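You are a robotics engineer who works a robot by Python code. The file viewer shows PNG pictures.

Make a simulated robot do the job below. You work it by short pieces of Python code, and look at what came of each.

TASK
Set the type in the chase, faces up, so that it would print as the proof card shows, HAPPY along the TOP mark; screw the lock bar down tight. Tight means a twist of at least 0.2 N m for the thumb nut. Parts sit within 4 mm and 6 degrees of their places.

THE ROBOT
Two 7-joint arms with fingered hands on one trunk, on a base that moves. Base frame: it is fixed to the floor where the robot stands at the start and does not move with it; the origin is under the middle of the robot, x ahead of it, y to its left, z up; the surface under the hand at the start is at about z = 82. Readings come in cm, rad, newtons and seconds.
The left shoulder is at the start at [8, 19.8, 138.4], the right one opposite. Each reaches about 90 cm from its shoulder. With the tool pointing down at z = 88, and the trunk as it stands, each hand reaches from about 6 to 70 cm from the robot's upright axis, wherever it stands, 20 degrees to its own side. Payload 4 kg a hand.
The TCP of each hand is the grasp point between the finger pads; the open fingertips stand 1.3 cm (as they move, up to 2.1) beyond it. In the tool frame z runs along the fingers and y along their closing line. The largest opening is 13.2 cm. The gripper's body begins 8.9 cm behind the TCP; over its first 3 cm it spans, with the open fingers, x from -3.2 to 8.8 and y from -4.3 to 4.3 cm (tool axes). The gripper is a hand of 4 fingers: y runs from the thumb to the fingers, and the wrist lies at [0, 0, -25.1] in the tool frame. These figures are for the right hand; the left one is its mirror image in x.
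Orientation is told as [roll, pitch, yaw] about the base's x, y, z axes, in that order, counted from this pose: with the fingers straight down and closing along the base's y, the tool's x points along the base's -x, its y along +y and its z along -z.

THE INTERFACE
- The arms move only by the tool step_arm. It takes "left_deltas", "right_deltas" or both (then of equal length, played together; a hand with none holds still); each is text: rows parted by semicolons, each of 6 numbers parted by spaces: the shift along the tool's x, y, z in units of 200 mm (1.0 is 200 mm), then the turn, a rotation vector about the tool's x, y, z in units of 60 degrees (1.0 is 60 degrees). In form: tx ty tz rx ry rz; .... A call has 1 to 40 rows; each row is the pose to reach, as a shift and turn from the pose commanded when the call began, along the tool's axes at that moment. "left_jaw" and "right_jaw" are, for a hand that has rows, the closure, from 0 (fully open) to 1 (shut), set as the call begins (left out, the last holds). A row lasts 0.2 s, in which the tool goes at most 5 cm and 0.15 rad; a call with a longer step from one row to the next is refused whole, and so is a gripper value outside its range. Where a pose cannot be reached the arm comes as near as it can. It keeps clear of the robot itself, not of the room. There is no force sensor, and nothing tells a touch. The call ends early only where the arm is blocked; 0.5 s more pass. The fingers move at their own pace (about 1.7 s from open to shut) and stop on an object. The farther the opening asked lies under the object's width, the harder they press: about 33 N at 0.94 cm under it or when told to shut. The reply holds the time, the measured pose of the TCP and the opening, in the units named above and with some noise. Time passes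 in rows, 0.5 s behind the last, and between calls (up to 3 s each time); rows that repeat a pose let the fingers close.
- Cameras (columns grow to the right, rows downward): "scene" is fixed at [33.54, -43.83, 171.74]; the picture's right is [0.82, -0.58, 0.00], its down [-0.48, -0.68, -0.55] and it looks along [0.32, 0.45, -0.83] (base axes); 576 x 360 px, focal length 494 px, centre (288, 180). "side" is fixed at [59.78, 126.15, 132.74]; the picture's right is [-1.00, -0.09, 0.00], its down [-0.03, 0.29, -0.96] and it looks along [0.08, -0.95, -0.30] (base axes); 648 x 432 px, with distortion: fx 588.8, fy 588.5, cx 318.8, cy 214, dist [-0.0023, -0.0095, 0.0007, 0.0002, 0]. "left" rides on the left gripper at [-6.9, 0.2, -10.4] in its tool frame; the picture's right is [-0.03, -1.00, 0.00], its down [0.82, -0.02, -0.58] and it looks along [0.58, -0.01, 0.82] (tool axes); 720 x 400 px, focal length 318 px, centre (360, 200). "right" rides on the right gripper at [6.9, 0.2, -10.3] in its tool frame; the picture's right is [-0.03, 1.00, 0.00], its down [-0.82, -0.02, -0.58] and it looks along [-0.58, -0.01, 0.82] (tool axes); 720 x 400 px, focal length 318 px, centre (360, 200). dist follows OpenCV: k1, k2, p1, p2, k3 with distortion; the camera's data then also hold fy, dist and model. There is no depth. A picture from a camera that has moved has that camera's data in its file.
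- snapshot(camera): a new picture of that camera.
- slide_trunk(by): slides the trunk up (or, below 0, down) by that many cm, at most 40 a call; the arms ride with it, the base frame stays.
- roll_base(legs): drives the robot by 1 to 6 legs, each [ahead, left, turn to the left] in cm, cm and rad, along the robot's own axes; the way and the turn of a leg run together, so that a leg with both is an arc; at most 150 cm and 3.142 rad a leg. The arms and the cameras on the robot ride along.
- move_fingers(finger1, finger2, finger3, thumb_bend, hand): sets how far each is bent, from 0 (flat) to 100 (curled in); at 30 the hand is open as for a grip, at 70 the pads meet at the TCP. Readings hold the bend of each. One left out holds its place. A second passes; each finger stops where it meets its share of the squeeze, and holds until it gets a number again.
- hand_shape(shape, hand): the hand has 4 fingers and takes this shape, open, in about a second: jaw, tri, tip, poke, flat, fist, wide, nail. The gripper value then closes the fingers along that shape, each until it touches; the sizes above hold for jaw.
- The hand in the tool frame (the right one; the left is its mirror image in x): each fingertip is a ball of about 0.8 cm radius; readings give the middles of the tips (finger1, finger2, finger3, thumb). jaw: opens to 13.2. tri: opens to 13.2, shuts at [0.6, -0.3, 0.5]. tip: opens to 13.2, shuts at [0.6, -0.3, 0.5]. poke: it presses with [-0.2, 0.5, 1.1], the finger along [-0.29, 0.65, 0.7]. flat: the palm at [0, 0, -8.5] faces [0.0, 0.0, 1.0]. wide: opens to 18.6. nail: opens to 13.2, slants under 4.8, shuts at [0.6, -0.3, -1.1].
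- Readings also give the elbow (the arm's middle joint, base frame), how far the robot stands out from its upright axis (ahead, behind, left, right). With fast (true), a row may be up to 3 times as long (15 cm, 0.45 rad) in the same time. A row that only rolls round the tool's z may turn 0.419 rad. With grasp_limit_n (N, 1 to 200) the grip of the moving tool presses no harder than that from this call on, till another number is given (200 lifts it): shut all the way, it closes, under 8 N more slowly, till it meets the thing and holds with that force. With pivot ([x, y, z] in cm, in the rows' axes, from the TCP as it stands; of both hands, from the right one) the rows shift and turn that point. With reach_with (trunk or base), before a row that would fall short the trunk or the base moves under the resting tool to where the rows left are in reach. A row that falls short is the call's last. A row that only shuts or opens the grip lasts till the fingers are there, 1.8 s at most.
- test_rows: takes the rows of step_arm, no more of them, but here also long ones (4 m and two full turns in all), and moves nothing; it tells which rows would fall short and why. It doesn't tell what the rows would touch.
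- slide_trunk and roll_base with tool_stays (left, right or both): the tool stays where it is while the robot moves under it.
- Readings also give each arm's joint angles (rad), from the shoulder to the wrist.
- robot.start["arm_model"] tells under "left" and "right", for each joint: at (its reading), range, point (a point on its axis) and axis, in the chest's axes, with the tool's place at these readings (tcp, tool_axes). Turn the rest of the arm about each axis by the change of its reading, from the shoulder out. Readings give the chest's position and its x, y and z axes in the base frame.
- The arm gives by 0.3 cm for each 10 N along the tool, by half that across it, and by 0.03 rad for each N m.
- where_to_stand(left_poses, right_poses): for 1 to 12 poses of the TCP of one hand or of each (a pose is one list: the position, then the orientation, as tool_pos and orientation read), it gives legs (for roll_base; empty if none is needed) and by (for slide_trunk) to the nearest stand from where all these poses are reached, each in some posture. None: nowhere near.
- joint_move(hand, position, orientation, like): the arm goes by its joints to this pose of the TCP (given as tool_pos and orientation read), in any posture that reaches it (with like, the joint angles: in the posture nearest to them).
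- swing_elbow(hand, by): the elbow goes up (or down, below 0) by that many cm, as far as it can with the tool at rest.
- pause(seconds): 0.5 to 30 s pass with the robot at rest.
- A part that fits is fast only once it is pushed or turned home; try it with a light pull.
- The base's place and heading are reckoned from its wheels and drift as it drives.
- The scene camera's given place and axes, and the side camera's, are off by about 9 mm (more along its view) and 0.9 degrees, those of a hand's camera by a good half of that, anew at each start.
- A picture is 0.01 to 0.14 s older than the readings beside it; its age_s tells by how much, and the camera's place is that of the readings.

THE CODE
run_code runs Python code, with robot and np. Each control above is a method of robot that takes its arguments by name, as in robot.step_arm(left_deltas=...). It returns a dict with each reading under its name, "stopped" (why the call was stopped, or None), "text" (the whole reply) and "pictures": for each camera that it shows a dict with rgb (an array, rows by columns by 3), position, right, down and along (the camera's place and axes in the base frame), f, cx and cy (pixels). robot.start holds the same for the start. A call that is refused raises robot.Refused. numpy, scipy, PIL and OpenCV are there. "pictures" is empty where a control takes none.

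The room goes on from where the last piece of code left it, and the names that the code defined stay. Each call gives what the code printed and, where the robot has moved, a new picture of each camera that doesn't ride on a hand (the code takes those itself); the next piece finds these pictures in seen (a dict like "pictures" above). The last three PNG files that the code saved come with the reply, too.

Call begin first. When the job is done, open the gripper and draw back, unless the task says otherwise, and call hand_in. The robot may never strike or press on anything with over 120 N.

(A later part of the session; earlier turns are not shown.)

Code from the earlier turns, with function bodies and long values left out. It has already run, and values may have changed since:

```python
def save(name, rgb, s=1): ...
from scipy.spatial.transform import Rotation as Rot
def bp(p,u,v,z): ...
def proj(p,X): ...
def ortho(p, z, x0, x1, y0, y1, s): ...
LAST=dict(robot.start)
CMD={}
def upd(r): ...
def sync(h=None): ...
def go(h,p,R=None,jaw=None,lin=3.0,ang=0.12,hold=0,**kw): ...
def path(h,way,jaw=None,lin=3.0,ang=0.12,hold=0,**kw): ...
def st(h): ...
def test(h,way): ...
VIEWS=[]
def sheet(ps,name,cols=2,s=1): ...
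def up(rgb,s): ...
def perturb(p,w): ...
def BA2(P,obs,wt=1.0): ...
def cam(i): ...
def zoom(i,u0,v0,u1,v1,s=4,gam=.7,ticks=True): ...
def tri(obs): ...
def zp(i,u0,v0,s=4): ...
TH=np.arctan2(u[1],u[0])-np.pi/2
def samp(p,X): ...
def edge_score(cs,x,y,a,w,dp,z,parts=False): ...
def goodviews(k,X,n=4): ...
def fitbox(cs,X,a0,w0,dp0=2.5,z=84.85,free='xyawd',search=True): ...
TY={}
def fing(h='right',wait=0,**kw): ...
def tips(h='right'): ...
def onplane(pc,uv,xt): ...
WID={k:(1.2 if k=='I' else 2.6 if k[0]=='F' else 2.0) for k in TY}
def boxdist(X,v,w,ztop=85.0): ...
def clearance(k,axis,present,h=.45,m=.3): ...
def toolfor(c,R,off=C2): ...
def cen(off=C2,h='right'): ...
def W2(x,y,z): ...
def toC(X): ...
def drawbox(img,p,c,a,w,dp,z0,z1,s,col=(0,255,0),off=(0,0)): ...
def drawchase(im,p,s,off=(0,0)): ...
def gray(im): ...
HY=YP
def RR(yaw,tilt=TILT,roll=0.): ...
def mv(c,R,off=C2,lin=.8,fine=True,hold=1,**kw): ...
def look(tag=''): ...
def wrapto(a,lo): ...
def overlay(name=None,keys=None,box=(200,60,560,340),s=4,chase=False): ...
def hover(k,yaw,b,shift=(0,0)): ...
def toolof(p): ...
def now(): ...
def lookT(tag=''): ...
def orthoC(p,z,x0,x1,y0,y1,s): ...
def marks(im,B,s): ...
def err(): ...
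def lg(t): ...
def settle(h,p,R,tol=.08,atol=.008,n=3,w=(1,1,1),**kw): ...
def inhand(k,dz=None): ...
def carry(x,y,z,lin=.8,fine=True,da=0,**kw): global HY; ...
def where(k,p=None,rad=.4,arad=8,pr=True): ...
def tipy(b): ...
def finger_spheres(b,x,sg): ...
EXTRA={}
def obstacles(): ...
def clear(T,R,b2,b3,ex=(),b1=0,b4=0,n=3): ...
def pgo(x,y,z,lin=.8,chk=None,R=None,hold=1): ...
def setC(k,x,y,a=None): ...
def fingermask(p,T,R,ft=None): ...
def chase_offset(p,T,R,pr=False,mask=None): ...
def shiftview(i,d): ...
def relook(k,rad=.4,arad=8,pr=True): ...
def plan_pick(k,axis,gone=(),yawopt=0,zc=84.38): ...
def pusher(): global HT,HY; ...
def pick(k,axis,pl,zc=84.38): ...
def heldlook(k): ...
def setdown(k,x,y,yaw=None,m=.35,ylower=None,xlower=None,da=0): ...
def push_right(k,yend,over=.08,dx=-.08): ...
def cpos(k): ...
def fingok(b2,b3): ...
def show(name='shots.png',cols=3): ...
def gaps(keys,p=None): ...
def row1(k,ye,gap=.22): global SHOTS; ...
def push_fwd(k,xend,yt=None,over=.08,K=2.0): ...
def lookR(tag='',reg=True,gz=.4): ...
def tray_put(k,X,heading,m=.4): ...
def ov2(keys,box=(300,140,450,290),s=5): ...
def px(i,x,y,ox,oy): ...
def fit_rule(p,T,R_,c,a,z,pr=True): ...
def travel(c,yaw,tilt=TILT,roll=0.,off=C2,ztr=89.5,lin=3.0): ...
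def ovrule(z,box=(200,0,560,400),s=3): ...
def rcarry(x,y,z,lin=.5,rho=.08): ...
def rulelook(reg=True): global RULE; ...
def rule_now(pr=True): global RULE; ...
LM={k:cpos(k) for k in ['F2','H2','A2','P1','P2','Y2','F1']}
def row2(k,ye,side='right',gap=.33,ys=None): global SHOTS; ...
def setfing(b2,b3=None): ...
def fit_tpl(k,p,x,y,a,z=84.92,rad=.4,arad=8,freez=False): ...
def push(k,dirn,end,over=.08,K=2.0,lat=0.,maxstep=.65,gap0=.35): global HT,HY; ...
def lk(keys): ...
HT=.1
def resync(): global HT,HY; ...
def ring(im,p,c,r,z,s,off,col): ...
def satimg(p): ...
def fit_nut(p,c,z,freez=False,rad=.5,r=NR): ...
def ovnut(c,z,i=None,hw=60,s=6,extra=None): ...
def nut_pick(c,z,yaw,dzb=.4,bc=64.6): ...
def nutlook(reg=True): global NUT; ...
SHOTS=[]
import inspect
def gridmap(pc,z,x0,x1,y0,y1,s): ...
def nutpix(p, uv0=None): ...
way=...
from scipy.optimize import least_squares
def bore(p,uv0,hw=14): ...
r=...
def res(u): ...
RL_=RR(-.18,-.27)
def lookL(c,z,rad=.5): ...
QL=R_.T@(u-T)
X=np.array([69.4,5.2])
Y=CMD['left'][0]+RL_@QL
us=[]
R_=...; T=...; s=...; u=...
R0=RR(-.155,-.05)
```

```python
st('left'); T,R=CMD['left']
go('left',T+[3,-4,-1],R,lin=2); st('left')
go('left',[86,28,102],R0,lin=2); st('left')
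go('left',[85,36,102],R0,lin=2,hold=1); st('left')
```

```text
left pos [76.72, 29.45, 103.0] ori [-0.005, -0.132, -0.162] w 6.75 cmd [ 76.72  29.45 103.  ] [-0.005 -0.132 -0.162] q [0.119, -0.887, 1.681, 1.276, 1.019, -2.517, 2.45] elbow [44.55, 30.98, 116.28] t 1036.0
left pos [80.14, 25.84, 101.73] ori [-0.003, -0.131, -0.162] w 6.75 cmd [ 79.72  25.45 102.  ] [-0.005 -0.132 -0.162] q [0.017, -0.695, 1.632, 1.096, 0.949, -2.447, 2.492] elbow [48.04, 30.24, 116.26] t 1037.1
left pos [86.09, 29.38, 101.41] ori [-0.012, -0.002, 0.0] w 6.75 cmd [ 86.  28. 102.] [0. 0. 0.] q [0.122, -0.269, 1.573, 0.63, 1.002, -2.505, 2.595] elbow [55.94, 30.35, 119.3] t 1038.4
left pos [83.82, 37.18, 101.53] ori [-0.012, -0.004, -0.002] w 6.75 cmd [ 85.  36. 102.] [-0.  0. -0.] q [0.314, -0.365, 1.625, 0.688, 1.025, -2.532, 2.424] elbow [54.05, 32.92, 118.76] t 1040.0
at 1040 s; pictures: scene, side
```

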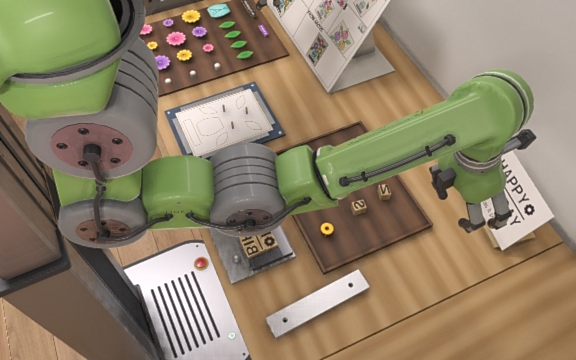

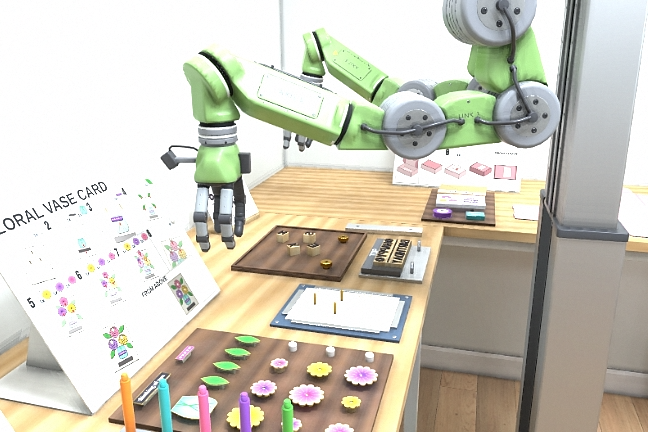

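```python
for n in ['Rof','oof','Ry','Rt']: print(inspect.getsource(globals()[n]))
import types as _t, builtins, dis
def gl(code):
    s={i.argval for i in dis.get_instructions(code) if i.opname=='LOAD_GLOBAL'}
    for c_ in code.co_consts:
        if isinstance(c_,_t.CodeType): s|=gl(c_)
    return s
used={}
for n,f in list(globals().items()):
    if isinstance(f,_t.FunctionType) and f.__globals__ is globals():
        for a in gl(f.__code__):
            if a in globals() and not callable(globals()[a]) and not isinstance(globals()[a],_t.ModuleType): used.setdefault(a,[]).append(n)
for a,v in used.items(): print(a,v[:4])
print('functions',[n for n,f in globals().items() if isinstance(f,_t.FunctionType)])
```

```text
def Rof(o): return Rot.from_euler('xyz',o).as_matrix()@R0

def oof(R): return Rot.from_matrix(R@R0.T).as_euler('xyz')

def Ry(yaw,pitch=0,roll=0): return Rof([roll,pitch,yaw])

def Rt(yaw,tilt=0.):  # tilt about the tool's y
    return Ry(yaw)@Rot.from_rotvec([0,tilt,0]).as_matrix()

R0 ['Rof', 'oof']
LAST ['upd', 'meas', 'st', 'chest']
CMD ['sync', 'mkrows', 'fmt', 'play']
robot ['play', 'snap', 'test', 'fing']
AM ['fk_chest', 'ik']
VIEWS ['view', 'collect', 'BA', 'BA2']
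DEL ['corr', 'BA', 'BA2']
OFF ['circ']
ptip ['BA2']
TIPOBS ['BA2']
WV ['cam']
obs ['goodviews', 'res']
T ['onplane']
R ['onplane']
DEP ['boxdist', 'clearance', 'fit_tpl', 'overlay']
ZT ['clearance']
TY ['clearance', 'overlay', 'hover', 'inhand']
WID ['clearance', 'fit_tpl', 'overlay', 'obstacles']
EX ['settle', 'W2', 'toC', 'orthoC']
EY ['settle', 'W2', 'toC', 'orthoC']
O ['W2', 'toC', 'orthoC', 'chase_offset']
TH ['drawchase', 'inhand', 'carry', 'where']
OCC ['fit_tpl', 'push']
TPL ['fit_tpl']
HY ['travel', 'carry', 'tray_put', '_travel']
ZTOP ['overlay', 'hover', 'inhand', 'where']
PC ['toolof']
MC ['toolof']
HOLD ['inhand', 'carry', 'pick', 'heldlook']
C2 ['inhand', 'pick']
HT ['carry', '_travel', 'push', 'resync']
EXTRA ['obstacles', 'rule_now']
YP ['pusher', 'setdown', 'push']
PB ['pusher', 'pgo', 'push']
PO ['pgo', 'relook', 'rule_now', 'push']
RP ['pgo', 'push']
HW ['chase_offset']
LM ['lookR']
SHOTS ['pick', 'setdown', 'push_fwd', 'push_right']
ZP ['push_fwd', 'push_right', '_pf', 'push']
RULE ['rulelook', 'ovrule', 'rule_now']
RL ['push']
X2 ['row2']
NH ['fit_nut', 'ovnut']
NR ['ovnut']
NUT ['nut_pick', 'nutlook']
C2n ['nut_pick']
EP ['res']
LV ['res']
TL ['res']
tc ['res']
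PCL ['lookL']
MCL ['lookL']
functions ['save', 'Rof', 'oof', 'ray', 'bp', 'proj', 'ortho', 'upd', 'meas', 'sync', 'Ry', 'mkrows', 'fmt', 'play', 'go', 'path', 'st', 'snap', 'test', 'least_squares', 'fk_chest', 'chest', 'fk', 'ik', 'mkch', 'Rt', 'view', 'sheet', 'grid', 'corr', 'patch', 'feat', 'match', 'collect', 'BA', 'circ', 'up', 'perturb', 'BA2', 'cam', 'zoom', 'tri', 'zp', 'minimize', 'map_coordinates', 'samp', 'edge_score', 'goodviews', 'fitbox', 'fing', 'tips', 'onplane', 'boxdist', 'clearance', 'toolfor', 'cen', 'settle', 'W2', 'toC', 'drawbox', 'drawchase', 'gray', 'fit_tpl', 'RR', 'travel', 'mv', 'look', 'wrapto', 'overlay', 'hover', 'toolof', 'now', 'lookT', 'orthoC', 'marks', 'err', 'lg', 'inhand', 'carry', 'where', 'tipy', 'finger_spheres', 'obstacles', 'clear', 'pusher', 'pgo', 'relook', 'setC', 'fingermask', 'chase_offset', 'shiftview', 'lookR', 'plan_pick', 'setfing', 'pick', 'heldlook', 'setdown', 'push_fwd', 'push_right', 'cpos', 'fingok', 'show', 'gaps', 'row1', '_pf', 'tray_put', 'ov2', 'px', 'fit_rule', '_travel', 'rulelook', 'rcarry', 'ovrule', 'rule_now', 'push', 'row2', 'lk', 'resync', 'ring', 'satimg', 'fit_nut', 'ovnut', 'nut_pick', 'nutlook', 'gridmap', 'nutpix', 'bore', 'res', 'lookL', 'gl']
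at 1040 s; pictures: none, as the robot has not moved
```

```python
R0=np.diag([-1.,1,-1]); sync(); st('left'); st('right')
r=upd(robot.roll_base(legs=[[-16,0,0],[0,0,-.14]])); print(r['stopped'],LAST['robot x, y, heading'],LAST['chest position'])
upd(robot.pause(seconds=1)); sync(); resync(); st('right'); st('left')
```

```text
left pos [83.82, 37.18, 101.53] ori [-0.012, -0.004, -0.002] w 6.75 cmd [ 83.82  37.18 101.53] [-0.012 -0.004 -0.002] q [0.314, -0.365, 1.625, 0.688, 1.025, -2.532, 2.424] elbow [54.05, 32.92, 118.76] t 1040.0
right pos [79.48, -28.29, 104.78] ori [0.001, 0.218, 2.96] w 8.41 cmd [ 79.48 -28.29 104.78] [0.001 0.218 2.96 ] q [0.332, -0.236, 1.463, 0.857, 2.309, 2.388, -2.747] elbow [48.78, -13.99, 117.6] t 1040.0
None [16.66, 15.2, -0.29] [17.09, 15.44, 136.17]
resync [ 57.73 -31.97 104.79] 2.821704020024424 0.22034902589955402
right pos [57.64, -31.88, 104.91] ori [0.0, 0.22, 2.823] w 8.41 cmd [ 57.73 -31.97 104.79] [-0.     0.22   2.822] q [0.332, -0.237, 1.463, 0.859, 2.309, 2.388, -2.749] elbow [29.16, -13.46, 117.83] t 1043.2
left pos [70.99, 32.37, 101.42] ori [-0.011, 0.0, -0.141] w 6.75 cmd [ 70.99  32.37 101.42] [-0.011  0.    -0.141] q [0.311, -0.363, 1.625, 0.682, 1.023, -2.534, 2.428] elbow [41.03, 32.19, 119.01] t 1043.2
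at 1043 s; pictures: scene, side
```

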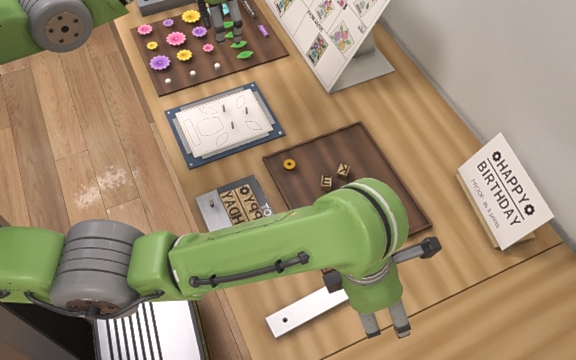

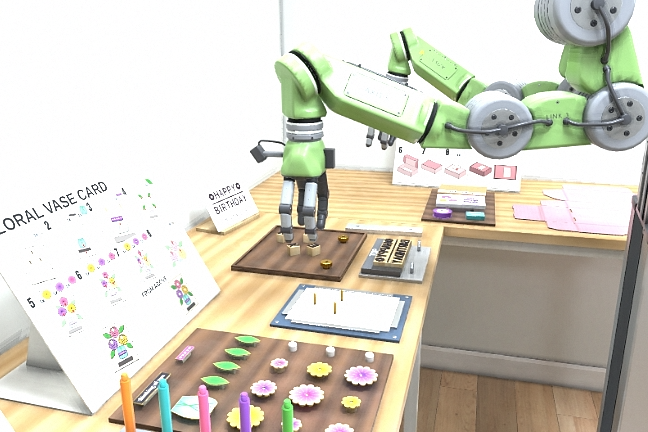

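```python
print({k:np.round(cpos(k),2).tolist() for k in TY}); print(LM, EXTRA.keys())
RV=[]
travel(W2(-6,-4,95),TH+np.pi,.22,ztr=95); lookT('rereg'); RV.append(len(VIEWS)-1); st('right')
save('a.png',orthoC(cam(RV[-1]),84.95,-13,4,-12,12,50))
```

```text
{'D': [-4.98, 2.72], 'Y1': [-5.02, 6.67], 'P1': [-1.25, -0.09], 'N': [25.24, -5.5], 'R': [-4.98, -3.46], 'F1': [-1.26, 6.28], 'K': [19.86, 2.52], 'Y2': [-1.26, 3.96], 'S': [18.58, -6.48], 'I': [-5.02, -5.05], 'P2': [-1.24, 1.97], 'E': [15.22, 1.52], 'H1': [-4.98, 0.57], 'A1': [-5.0, 4.73], 'F2': [-1.26, -6.39], 'T': [-4.97, -1.46], 'H2': [-1.25, -4.07], 'B': [-4.98, -6.68], 'A2': [-1.26, -2.08]}
{'F2': (np.float64(-1.261256247768669), np.float64(-6.381431061597503)), 'H2': (np.float64(-1.2478679728920161), np.float64(-4.068014938228525)), 'A2': (np.float64(-1.2543873670751247), np.float64(-2.0870709712317774)), 'P1': (np.float64(-1.2519003647340878), np.float64(-0.09132223280864792)), 'P2': (np.float64(-1.2413179723400354), np.float64(1.966080077058755)), 'Y2': (np.float64(-1.2532653451131985), np.float64(3.9503617725574998)), 'F1': (np.float64(-1.2568285026352117), np.float64(6.267087401779517))} dict_keys(['rule'])
right pos [53.11, -5.11, 95.94] ori [0.0, 0.221, 2.962] w 8.41 cmd [53.12 -5.14 95.88] [0.    0.22  2.962] q [-0.353, -0.775, 1.29, 1.477, 2.3, 2.218, -2.135] elbow [18.35, -5.79, 111.4] t 1046.4
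at 1046 s; pictures: scene, side, a.png
```

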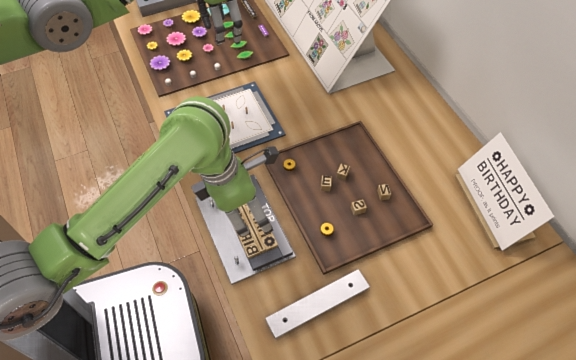

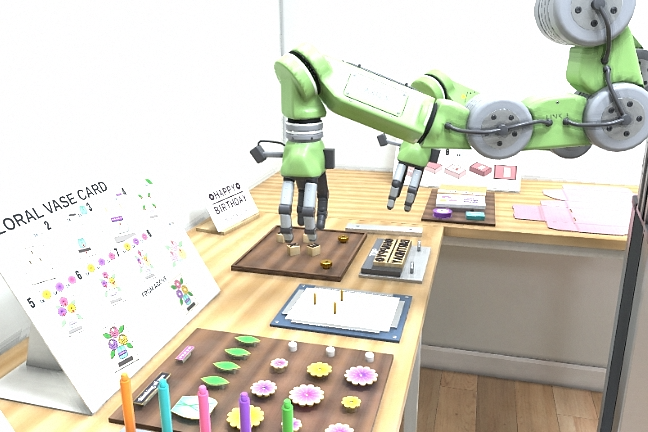

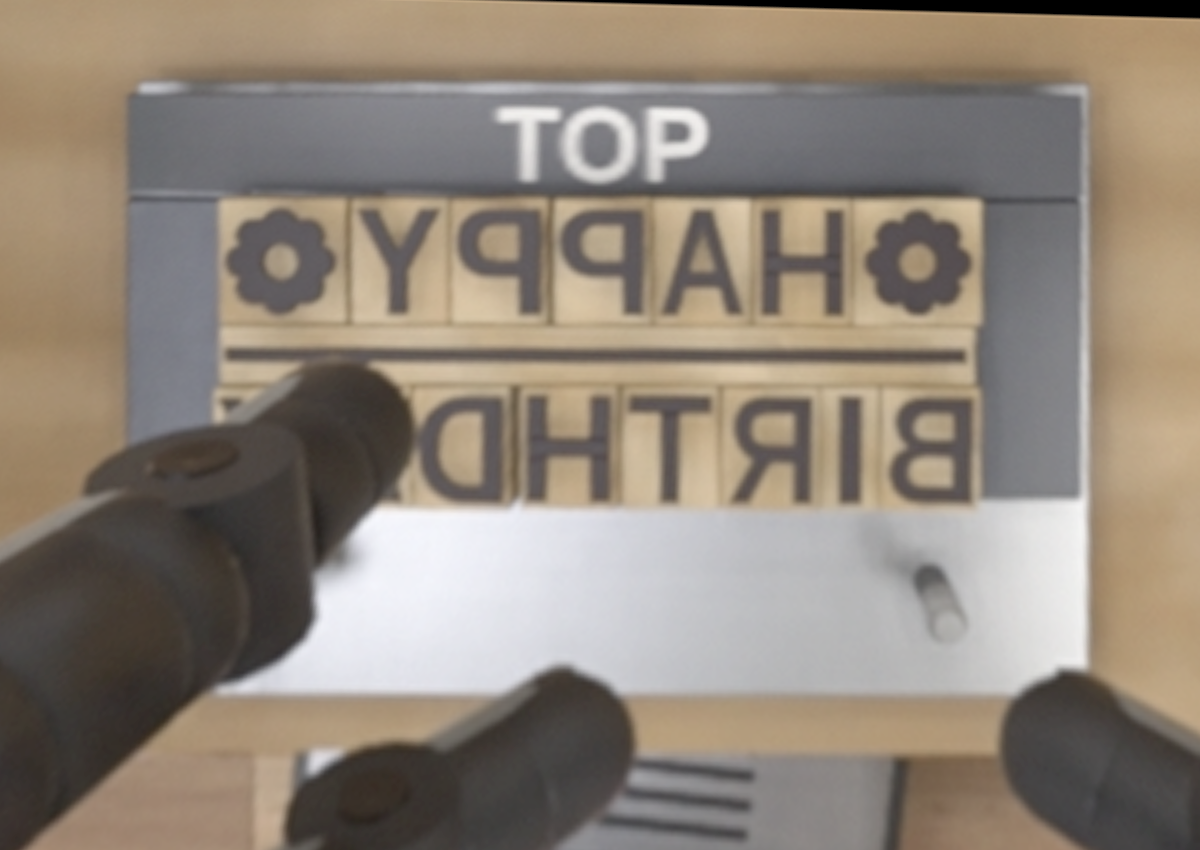

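```python
SET=[k for k in TY if k not in 'KESN']; CP={k:np.array(cpos(k)) for k in SET}
def vis_types(i,keys=SET,rad=.3):
    pc=cam(i); m=fingermask(pc,*VIEWS[i]['tool'],ft=VIEWS[i].get('ft')); out={}
    for k in keys:
        x,y=CP[k]; cs=np.array([W2(x+a*1.1,y+b*(WID[k]/2-.2),84.95) for a in(-1,0,1) for b in(-1,1)]); uv=proj(pc,cs)
        if (uv<8).any() or (uv[:,0]>712).any() or (uv[:,1]>392).any() or m[uv[:,1].astype(int),uv[:,0].astype(int)].any(): continue
        X=W2(x,y,0); u,s=fit_tpl(k,pc,X[0],X[1],TY[k][2],z=84.95,rad=rad,arad=0)
        if s>.88: out[k]=toC(np.array([u[0],u[1],0]))[:2]
    return out
def simfit(i,o):
    A=np.array([CP[k] for k in o]); B=np.array([o[k] for k in o]); c=toC(cam(i)['position'])
    M=[];b=[]
    for a,q in zip(A,B): M+=[[1,0,-a[1],a[0]-c[0]],[0,1,a[0],a[1]-c[1]]]; b+=list(q-a)
    x=np.linalg.lstsq(np.array(M),np.array(b),rcond=None)[0]; rr=np.array(M)@x-b
    return np.r_[x[:3],x[3]*(c[2]-84.95)],rr.std()
for c,yaw in [((-6,0,93),TH+np.pi),((-8,3,91),TH+np.pi),((-7,-2,92),TH+np.pi-.9),((-4,-3,93),TH+np.pi/2),((1,0,93),TH+.3),((-4,3,93),TH-np.pi/2+.1)]:
    try: travel(W2(*c),yaw,.22,ztr=91)
    except RuntimeError as e_: print(c,str(e_)[:150]); continue
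    upd(robot.pause(seconds=.5)); lookT('rereg'); RV.append(len(VIEWS)-1)
for i in RV:
    o=vis_types(i)
    if len(o)>3: x,sd=simfit(i,o); print(i,len(o),np.round(x,3),round(sd,3))
st('right'); sheet([VIEWS[i] for i in RV[1:]],'a.png',2,1.2)
```

```text
459 12 [ 0.026  0.045 -0.002  0.075] 0.006
460 13 [-0.017 -0.001  0.001  0.063] 0.007
461 12 [ 0.027  0.119 -0.001  0.081] 0.008
462 8 [ 0.092  0.005 -0.001  0.053] 0.006
463 12 [ 0.071  0.085 -0.001  0.087] 0.004
464 13 [-0.073  0.078  0.    -0.002] 0.005
465 11 [ 0.051  0.092 -0.002  0.049] 0.015
right pos [54.81, 3.42, 93.87] ori [0.0, 0.22, -1.65] w 8.41 cmd [54.85  3.33 93.88] [ 0.     0.22  -1.651] q [-0.4, -0.195, 0.581, 1.604, 2.377, 2.515, 2.421] elbow [24.86, -5.12, 109.54] t 1061.3
at 1061 s; pictures: scene, side, a.png
```

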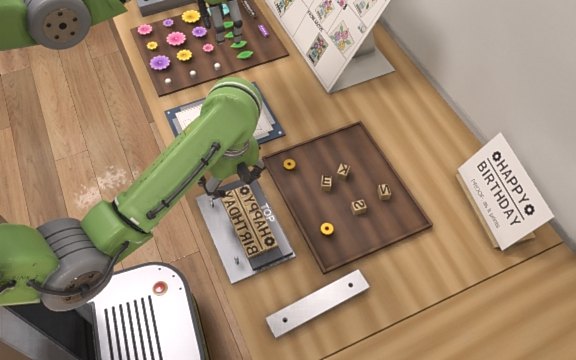

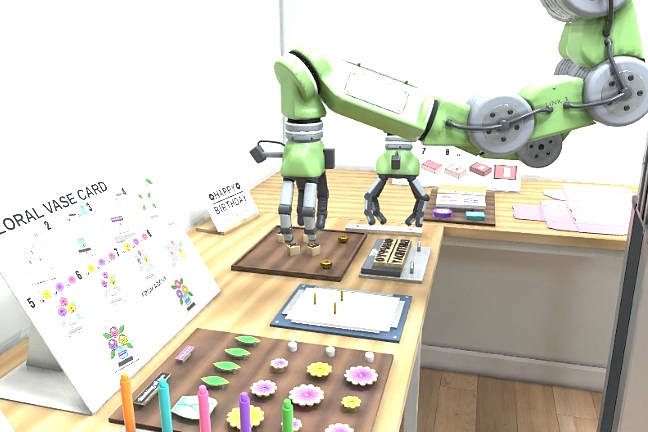

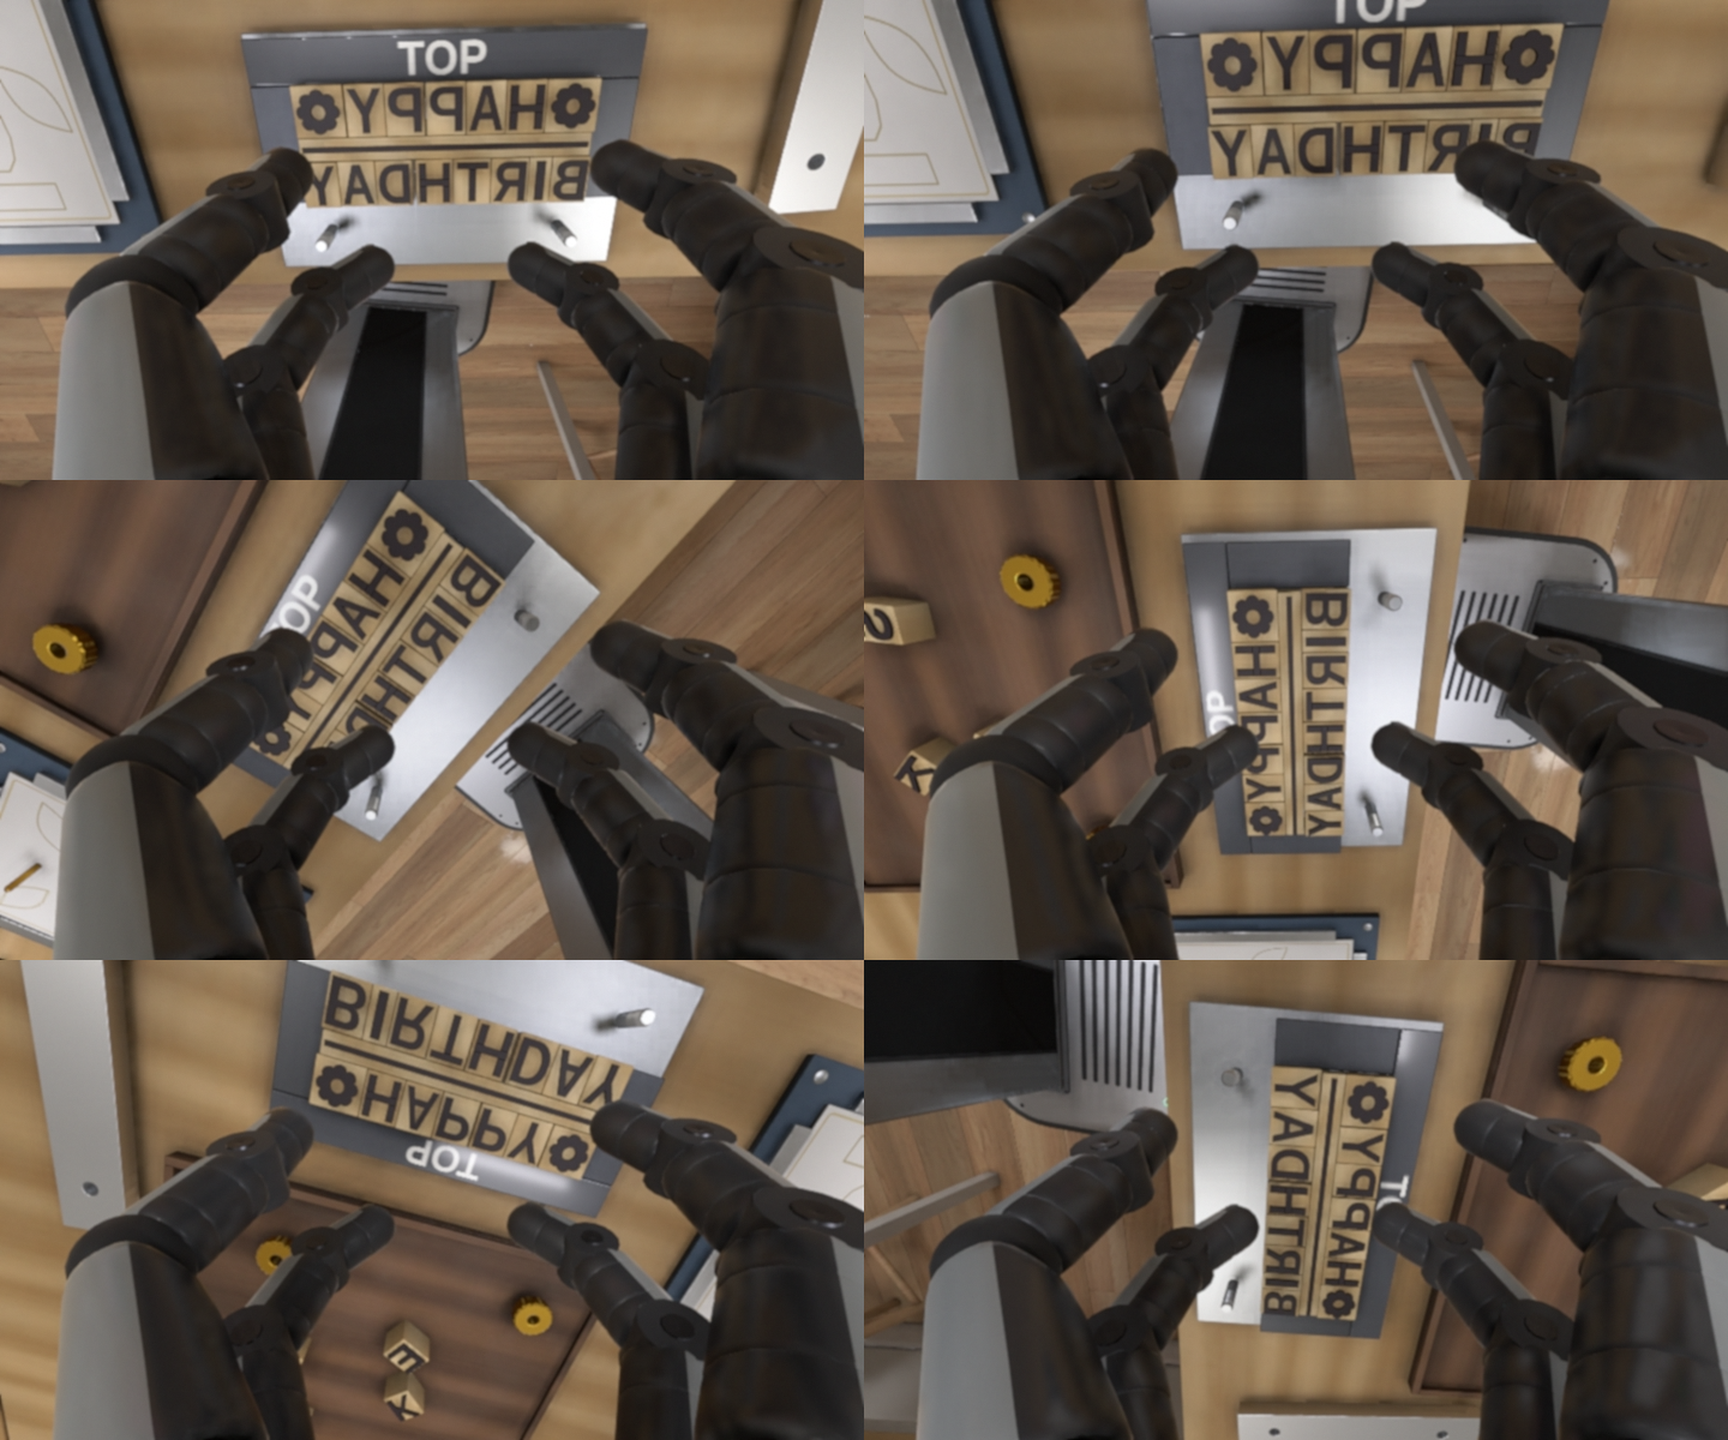

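```python
ZG=85.0
def movecam(i,d):
    p=VIEWS[i]; Rr=Rot.from_rotvec(d[3:]).as_matrix(); T_,R_=p['tool']
    for k in('right','down','along'): p[k]=Rr@p[k]
    p['position']=T_+d[:3]+Rr@(p['position']-T_); p['tool']=(T_+d[:3],Rr@R_)
def reg(i,o=None,pr=False,rad=.3):
    o=vis_types(i,rad=rad) if o is None else o
    if len(o)<2: print('  reg: too few',len(o)); return None
    pc=cam(i); T_=VIEWS[i]['tool'][0]; uv=np.array([proj(pc,W2(*o[k],84.95)) for k in o]); X_=np.array([W2(*CP[k],ZG) for k in o])
    def f(d):
        Rr=Rot.from_rotvec(d[3:]).as_matrix(); q=dict(pc,position=T_+d[:3]+Rr@(pc['position']-T_),right=Rr@pc['right'],down=Rr@pc['down'],along=Rr@pc['along'])
        return np.r_[((proj(q,X_)-uv)/.2).ravel(),d[:3]/.12,d[3:]/.003]
    s_=least_squares(f,np.zeros(6)); movecam(i,s_.x)
    if pr: print('  reg',i,len(o),np.round(s_.x,3),round(s_.fun[:-6].std()*.2,2))
    return s_.x
for i in RV: reg(i,pr=True)
def ovstud(i,c,z=85.35,hw=25,s=8,r=.38):
    p=cam(i); uv=proj(p,[c[0],c[1],z-1]).astype(int)
    if not(hw<uv[0]<720-hw and hw<uv[1]<400-hw): return None
    u0,v0=uv-hw; im=zoom(i,u0,v0,u0+2*hw,v0+2*hw,s,.9); ring(im,p,c,r,z,s,uv-hw,(0,255,0)); ring(im,p,c,r,82.7,s,uv-hw,(255,0,0)); return im
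SHOTS.clear()
for sg in(1,-1):
    for i in RV:
        im=ovstud(i,W2(-8.4,7*sg,0))
        if im is not None: SHOTS.append(im)
show(cols=4)
```

```text
reg 459 12 [-0.018 -0.032 -0.015 -0.002  0.001  0.002] 0.08
  reg 460 13 [ 0.031  0.027 -0.014 -0.003  0.001 -0.   ] 0.1
  reg 461 12 [-0.045 -0.102 -0.038 -0.002  0.001  0.001] 0.14
  reg 462 8 [-0.087  0.01   0.001 -0.     0.     0.001] 0.09
  reg 463 12 [-0.079 -0.07  -0.028 -0.001  0.     0.001] 0.06
  reg 464 13 [ 0.053 -0.071  0.054 -0.002 -0.    -0.   ] 0.08
  reg 465 11 [-0.081 -0.078 -0.034 -0.002 -0.001  0.002] 0.19
at 1061 s; pictures: shots.png
```

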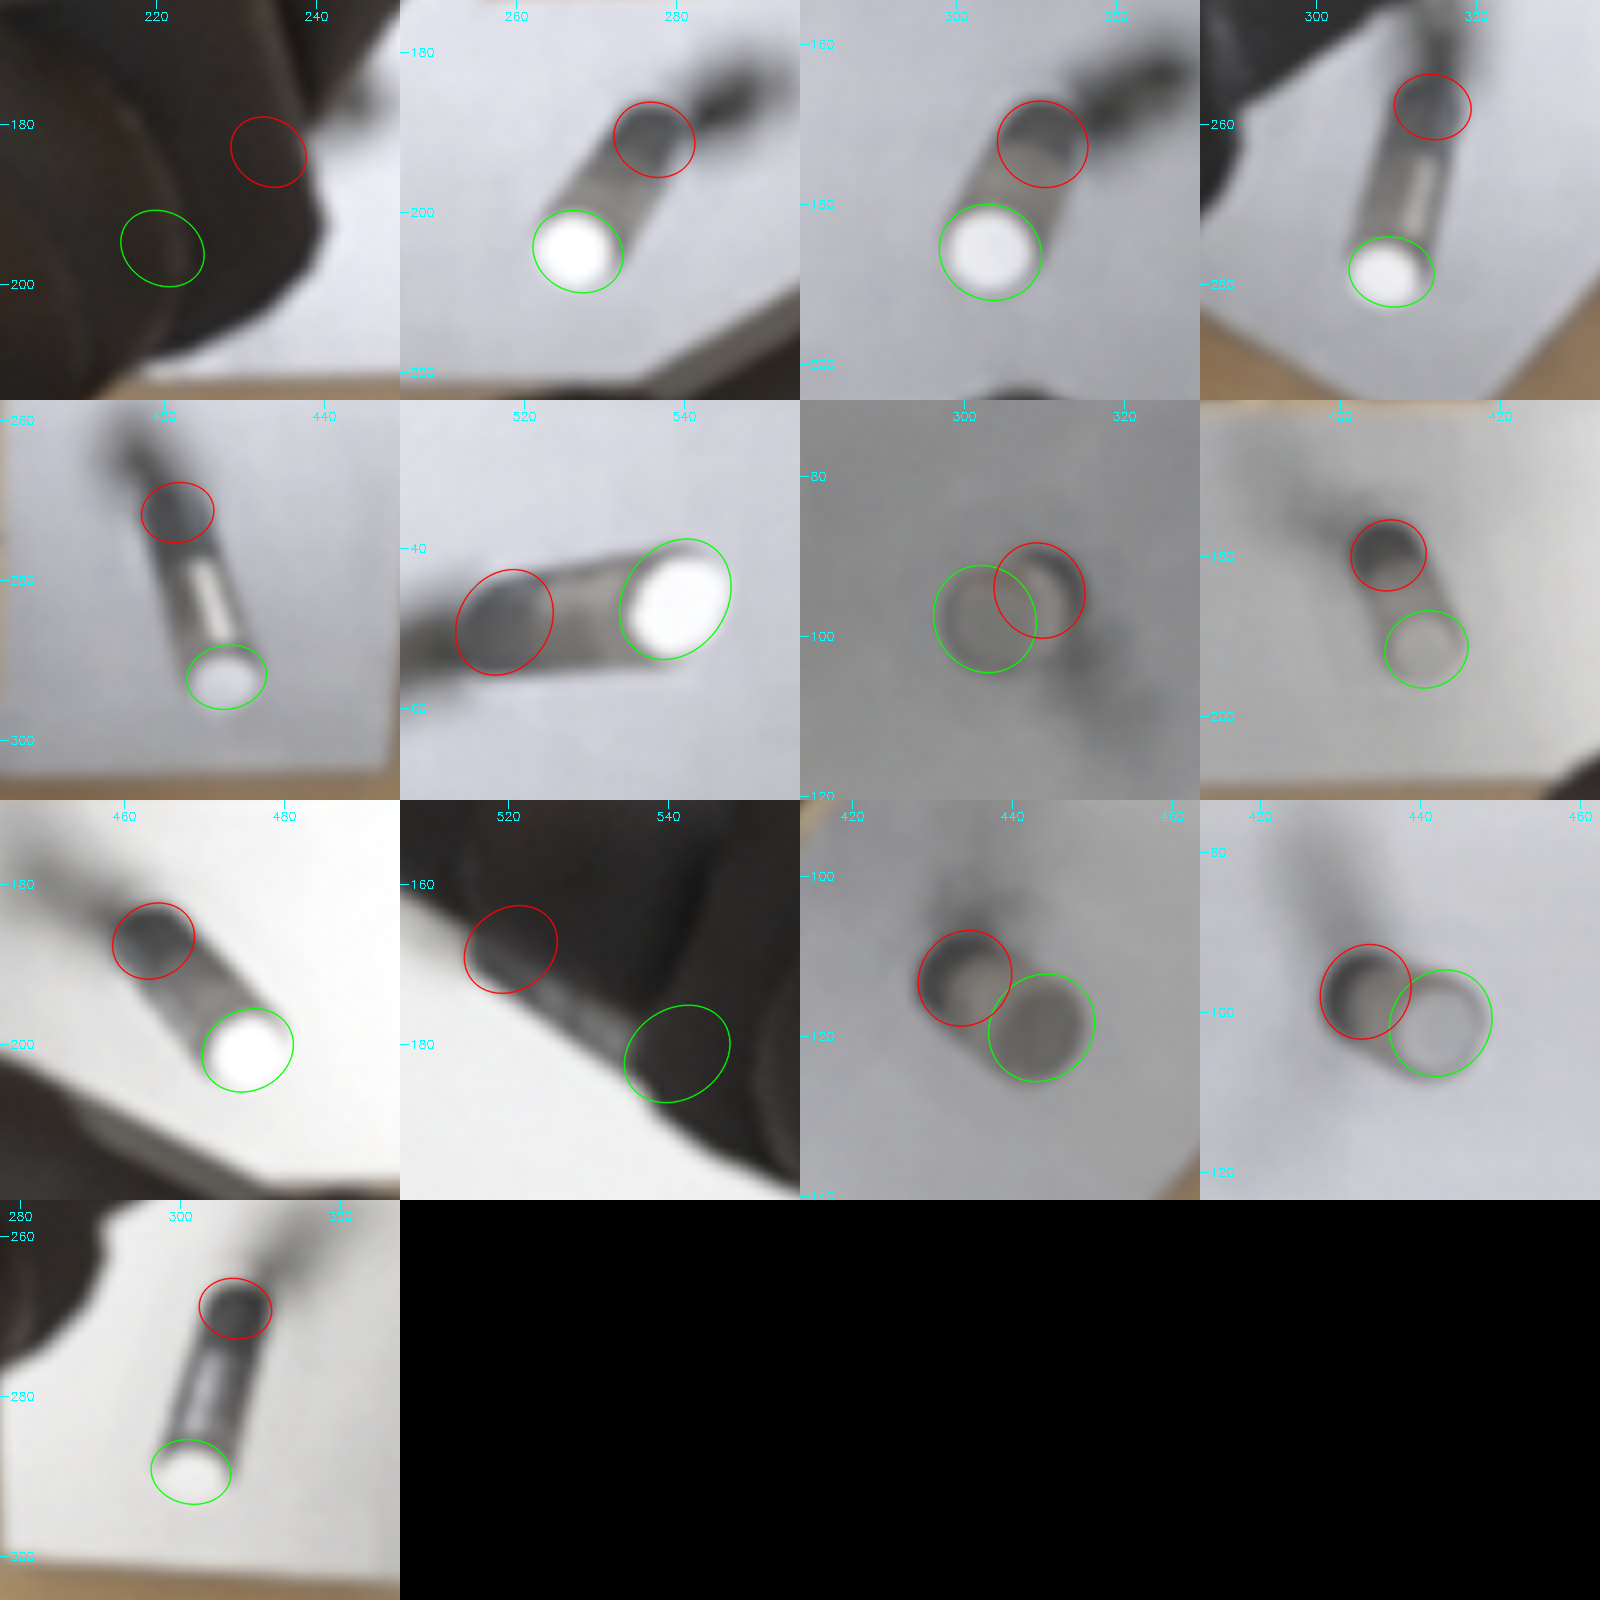

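```python
STUD={'L':np.array([-8.39,7.02]),'R':np.array([-8.41,-7.0])}
BV=[]
travel([56,-12,95],0.,0.,off=np.zeros(3),ztr=95)
upd(robot.hand_shape(shape='jaw',hand='right')); print(tips())
for c,yaw in [((60,-22,94),-.115),((57,-18,94),1.45),((56,-24,92),1.45),((53,-22,94),3.03),((56.5,-22,88),3.03)]:
    try: travel(c,yaw,0.,off=np.zeros(3),ztr=88)
    except RuntimeError as e_: print(c,str(e_)[:150]); continue
    upd(robot.pause(seconds=.5)); lookT('bar'); BV.append(len(VIEWS)-1)
st('right'); sheet([VIEWS[i] for i in BV],'a.png',2,1.3)
```

```text
[[ 1.85  7.11  0.65]
 [-1.78  7.25  0.48]
 [-1.81 -7.21  0.66]
 [ 1.86 -7.04  0.54]]
right pos [56.5, -22.0, 88.01] ori [0.003, -0.002, 3.027] w 13.18 cmd [ 56.5 -22.   88. ] [0.   0.   3.03] q [0.108, -0.293, 1.178, 0.691, 2.52, 1.918, -2.478] elbow [28.32, -9.93, 116.37] t 1078.4
at 1078 s; pictures: scene, side, a.png
```

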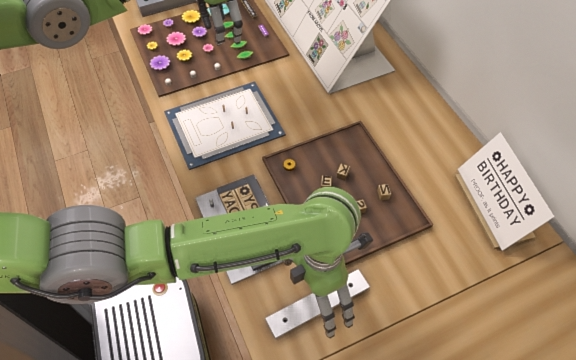

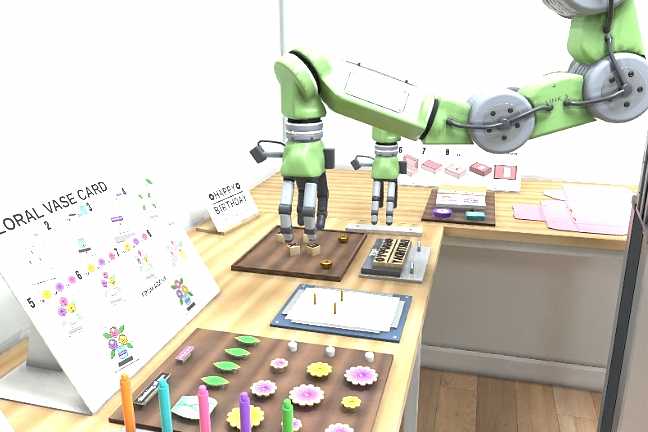

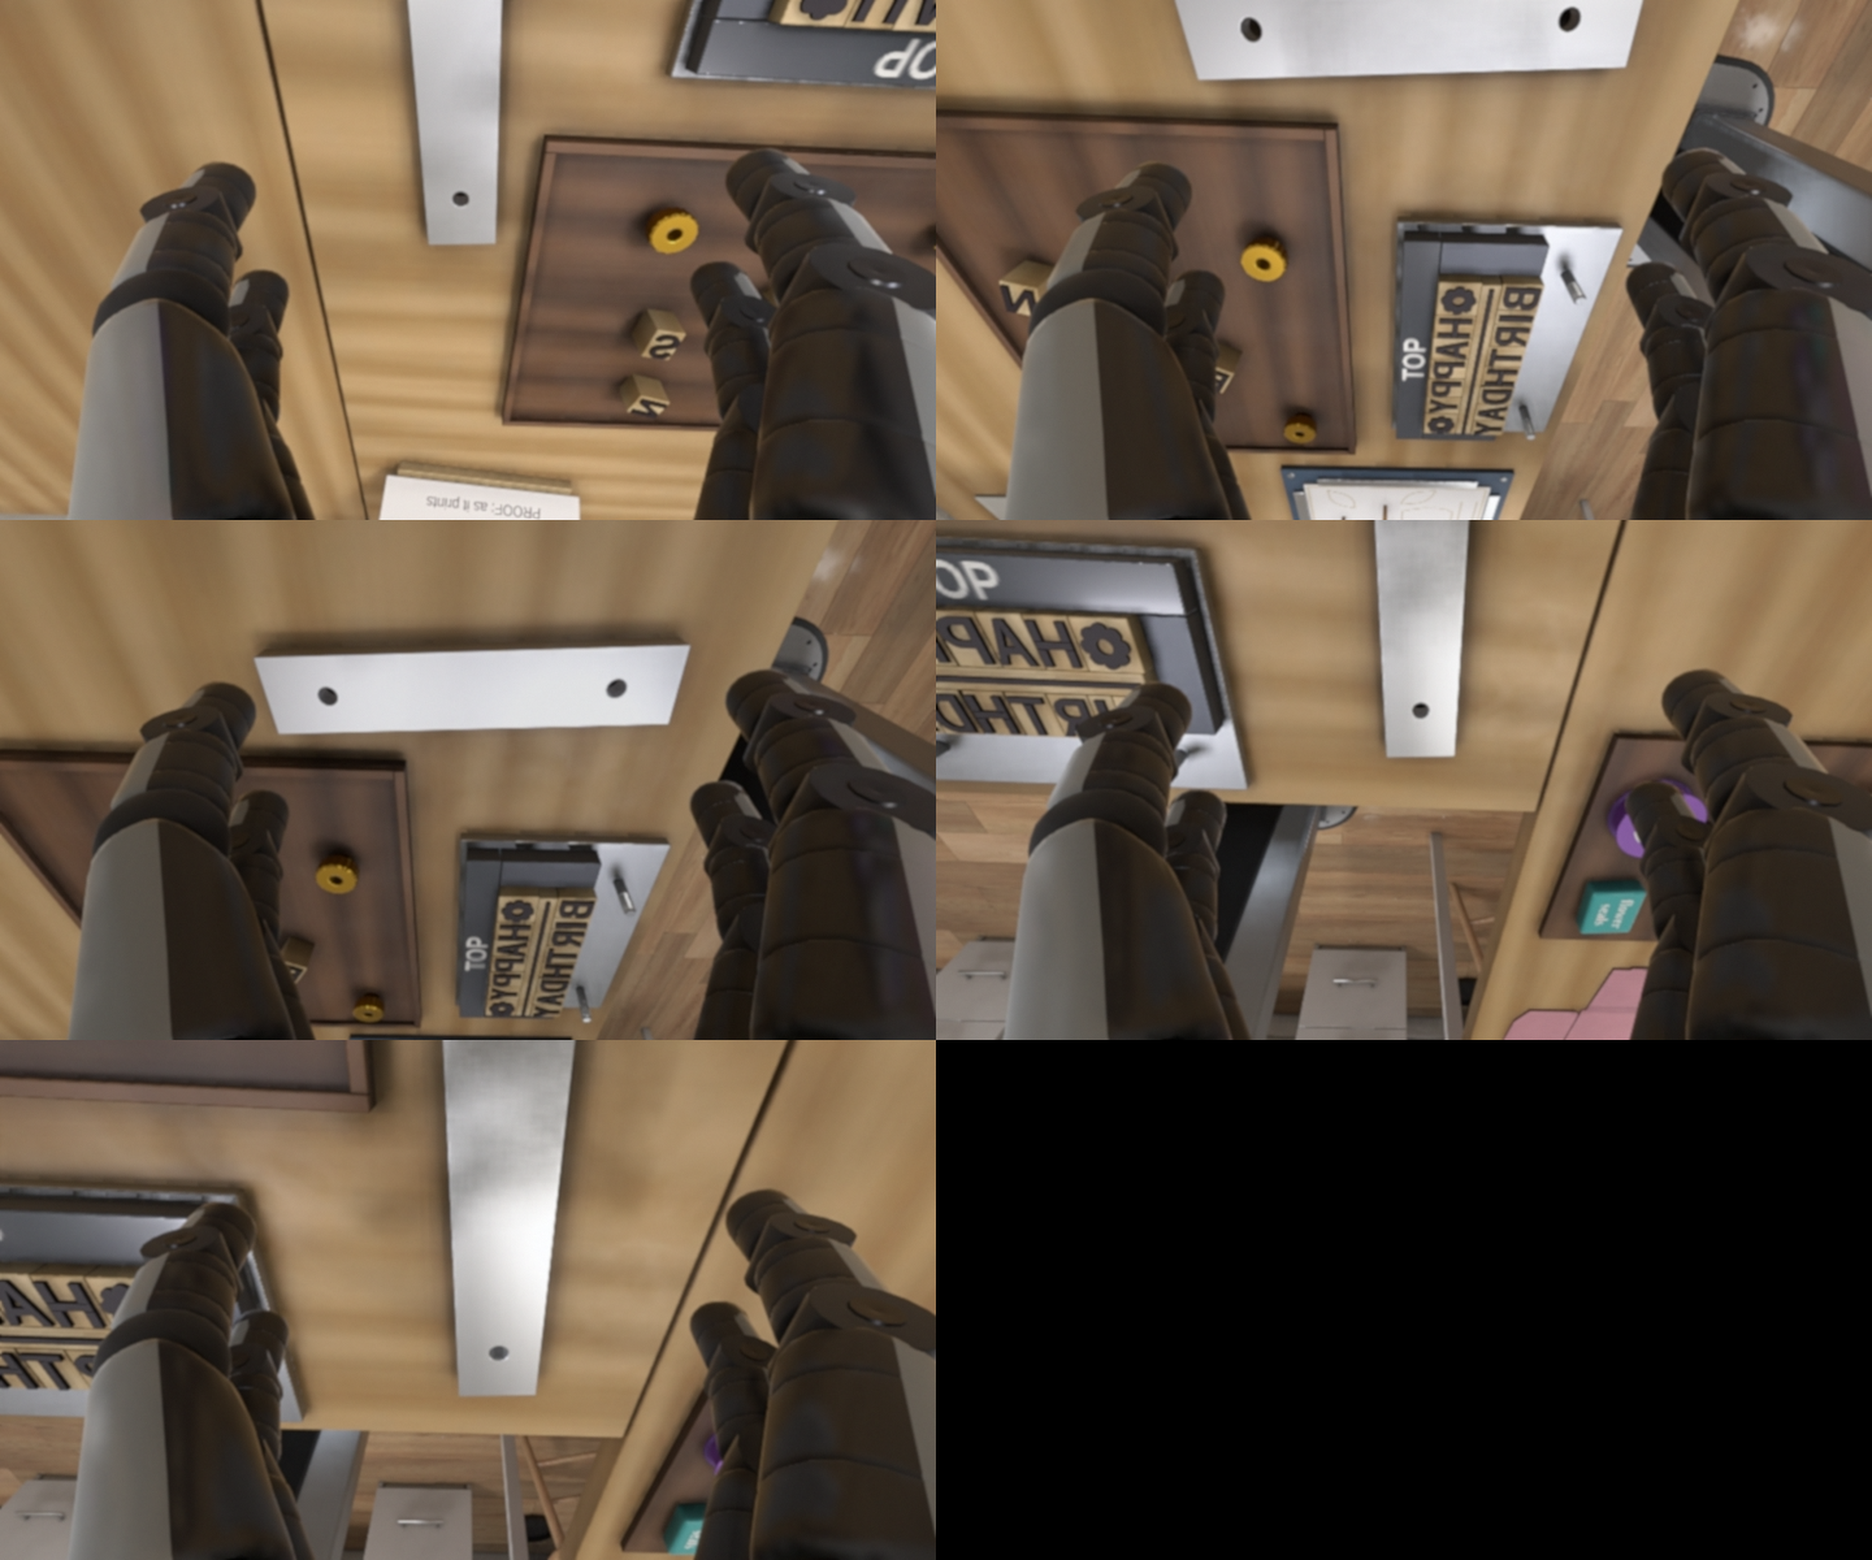

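```python
def darkspot(p,uv0,hw=12):
    u0,v0=np.round(uv0).astype(int); v1=max(v0-hw,0); im=p['rgb'][v1:v0+hw+1,u0-hw:u0+hw+1].astype(np.float32).mean(2)
    bg=np.median(im); w=np.clip((bg-im)/(0.35*(bg-im.min()))-.5,0,1); yy,xx=np.mgrid[:im.shape[0],:im.shape[1]]
    return np.array([(w*xx).sum()/w.sum()+u0-hw,(w*yy).sum()/w.sum()+v1]),w.sum()
s13=1.3
far=[(0,(460,198)),(1,(1251-936,29)),(2,(327,696-520))]; near=[(1,(1569-936,19)),(2,(616,688-520)),(3,(1421-936,710-520)),(4,(499,1353-1040))]
Hs=[]
for L_ in(far,near):
    ob=[(cam(BV[j]),darkspot(VIEWS[BV[j]],np.array(uv)/s13)[0]) for j,uv in L_]; X_,e_=tri(ob); Hs.append(X_); print(np.round(X_,2),e_)
print(np.linalg.norm(Hs[0]-Hs[1]))
for j in (1,2):
    a=darkspot(VIEWS[BV[j]],np.array(dict(far)[j])/s13)[0]; b=darkspot(VIEWS[BV[j]],np.array(dict(near)[j])/s13)[0]
    for z in(82.8,83,83.2): print(j,z,round(np.linalg.norm(bp(cam(BV[j]),*a,z)-bp(cam(BV[j]),*b,z)),3))
save('a.png',ortho(cam(BV[2]),83.1,44,69,-28,-17,50).transpose(1,0,2).copy())
save('b.png',zoom(RV[5],20,0,160,260,5,.9)); save('c.png',zoom(RV[6],300,355,540,400,7,.9))
```

```text
[ 63.59 -23.58  83.28] [0.5 0.9 0.4]
[ 49.73 -21.95  83.29] [1.  0.8 0.5 0.5]
13.961302467237756
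1 82.8 14.323
1 83 14.188
1 83.2 14.054
2 82.8 14.361
2 83 14.212
2 83.2 14.063
at 1078 s; pictures: a.png, b.png, c.png
```

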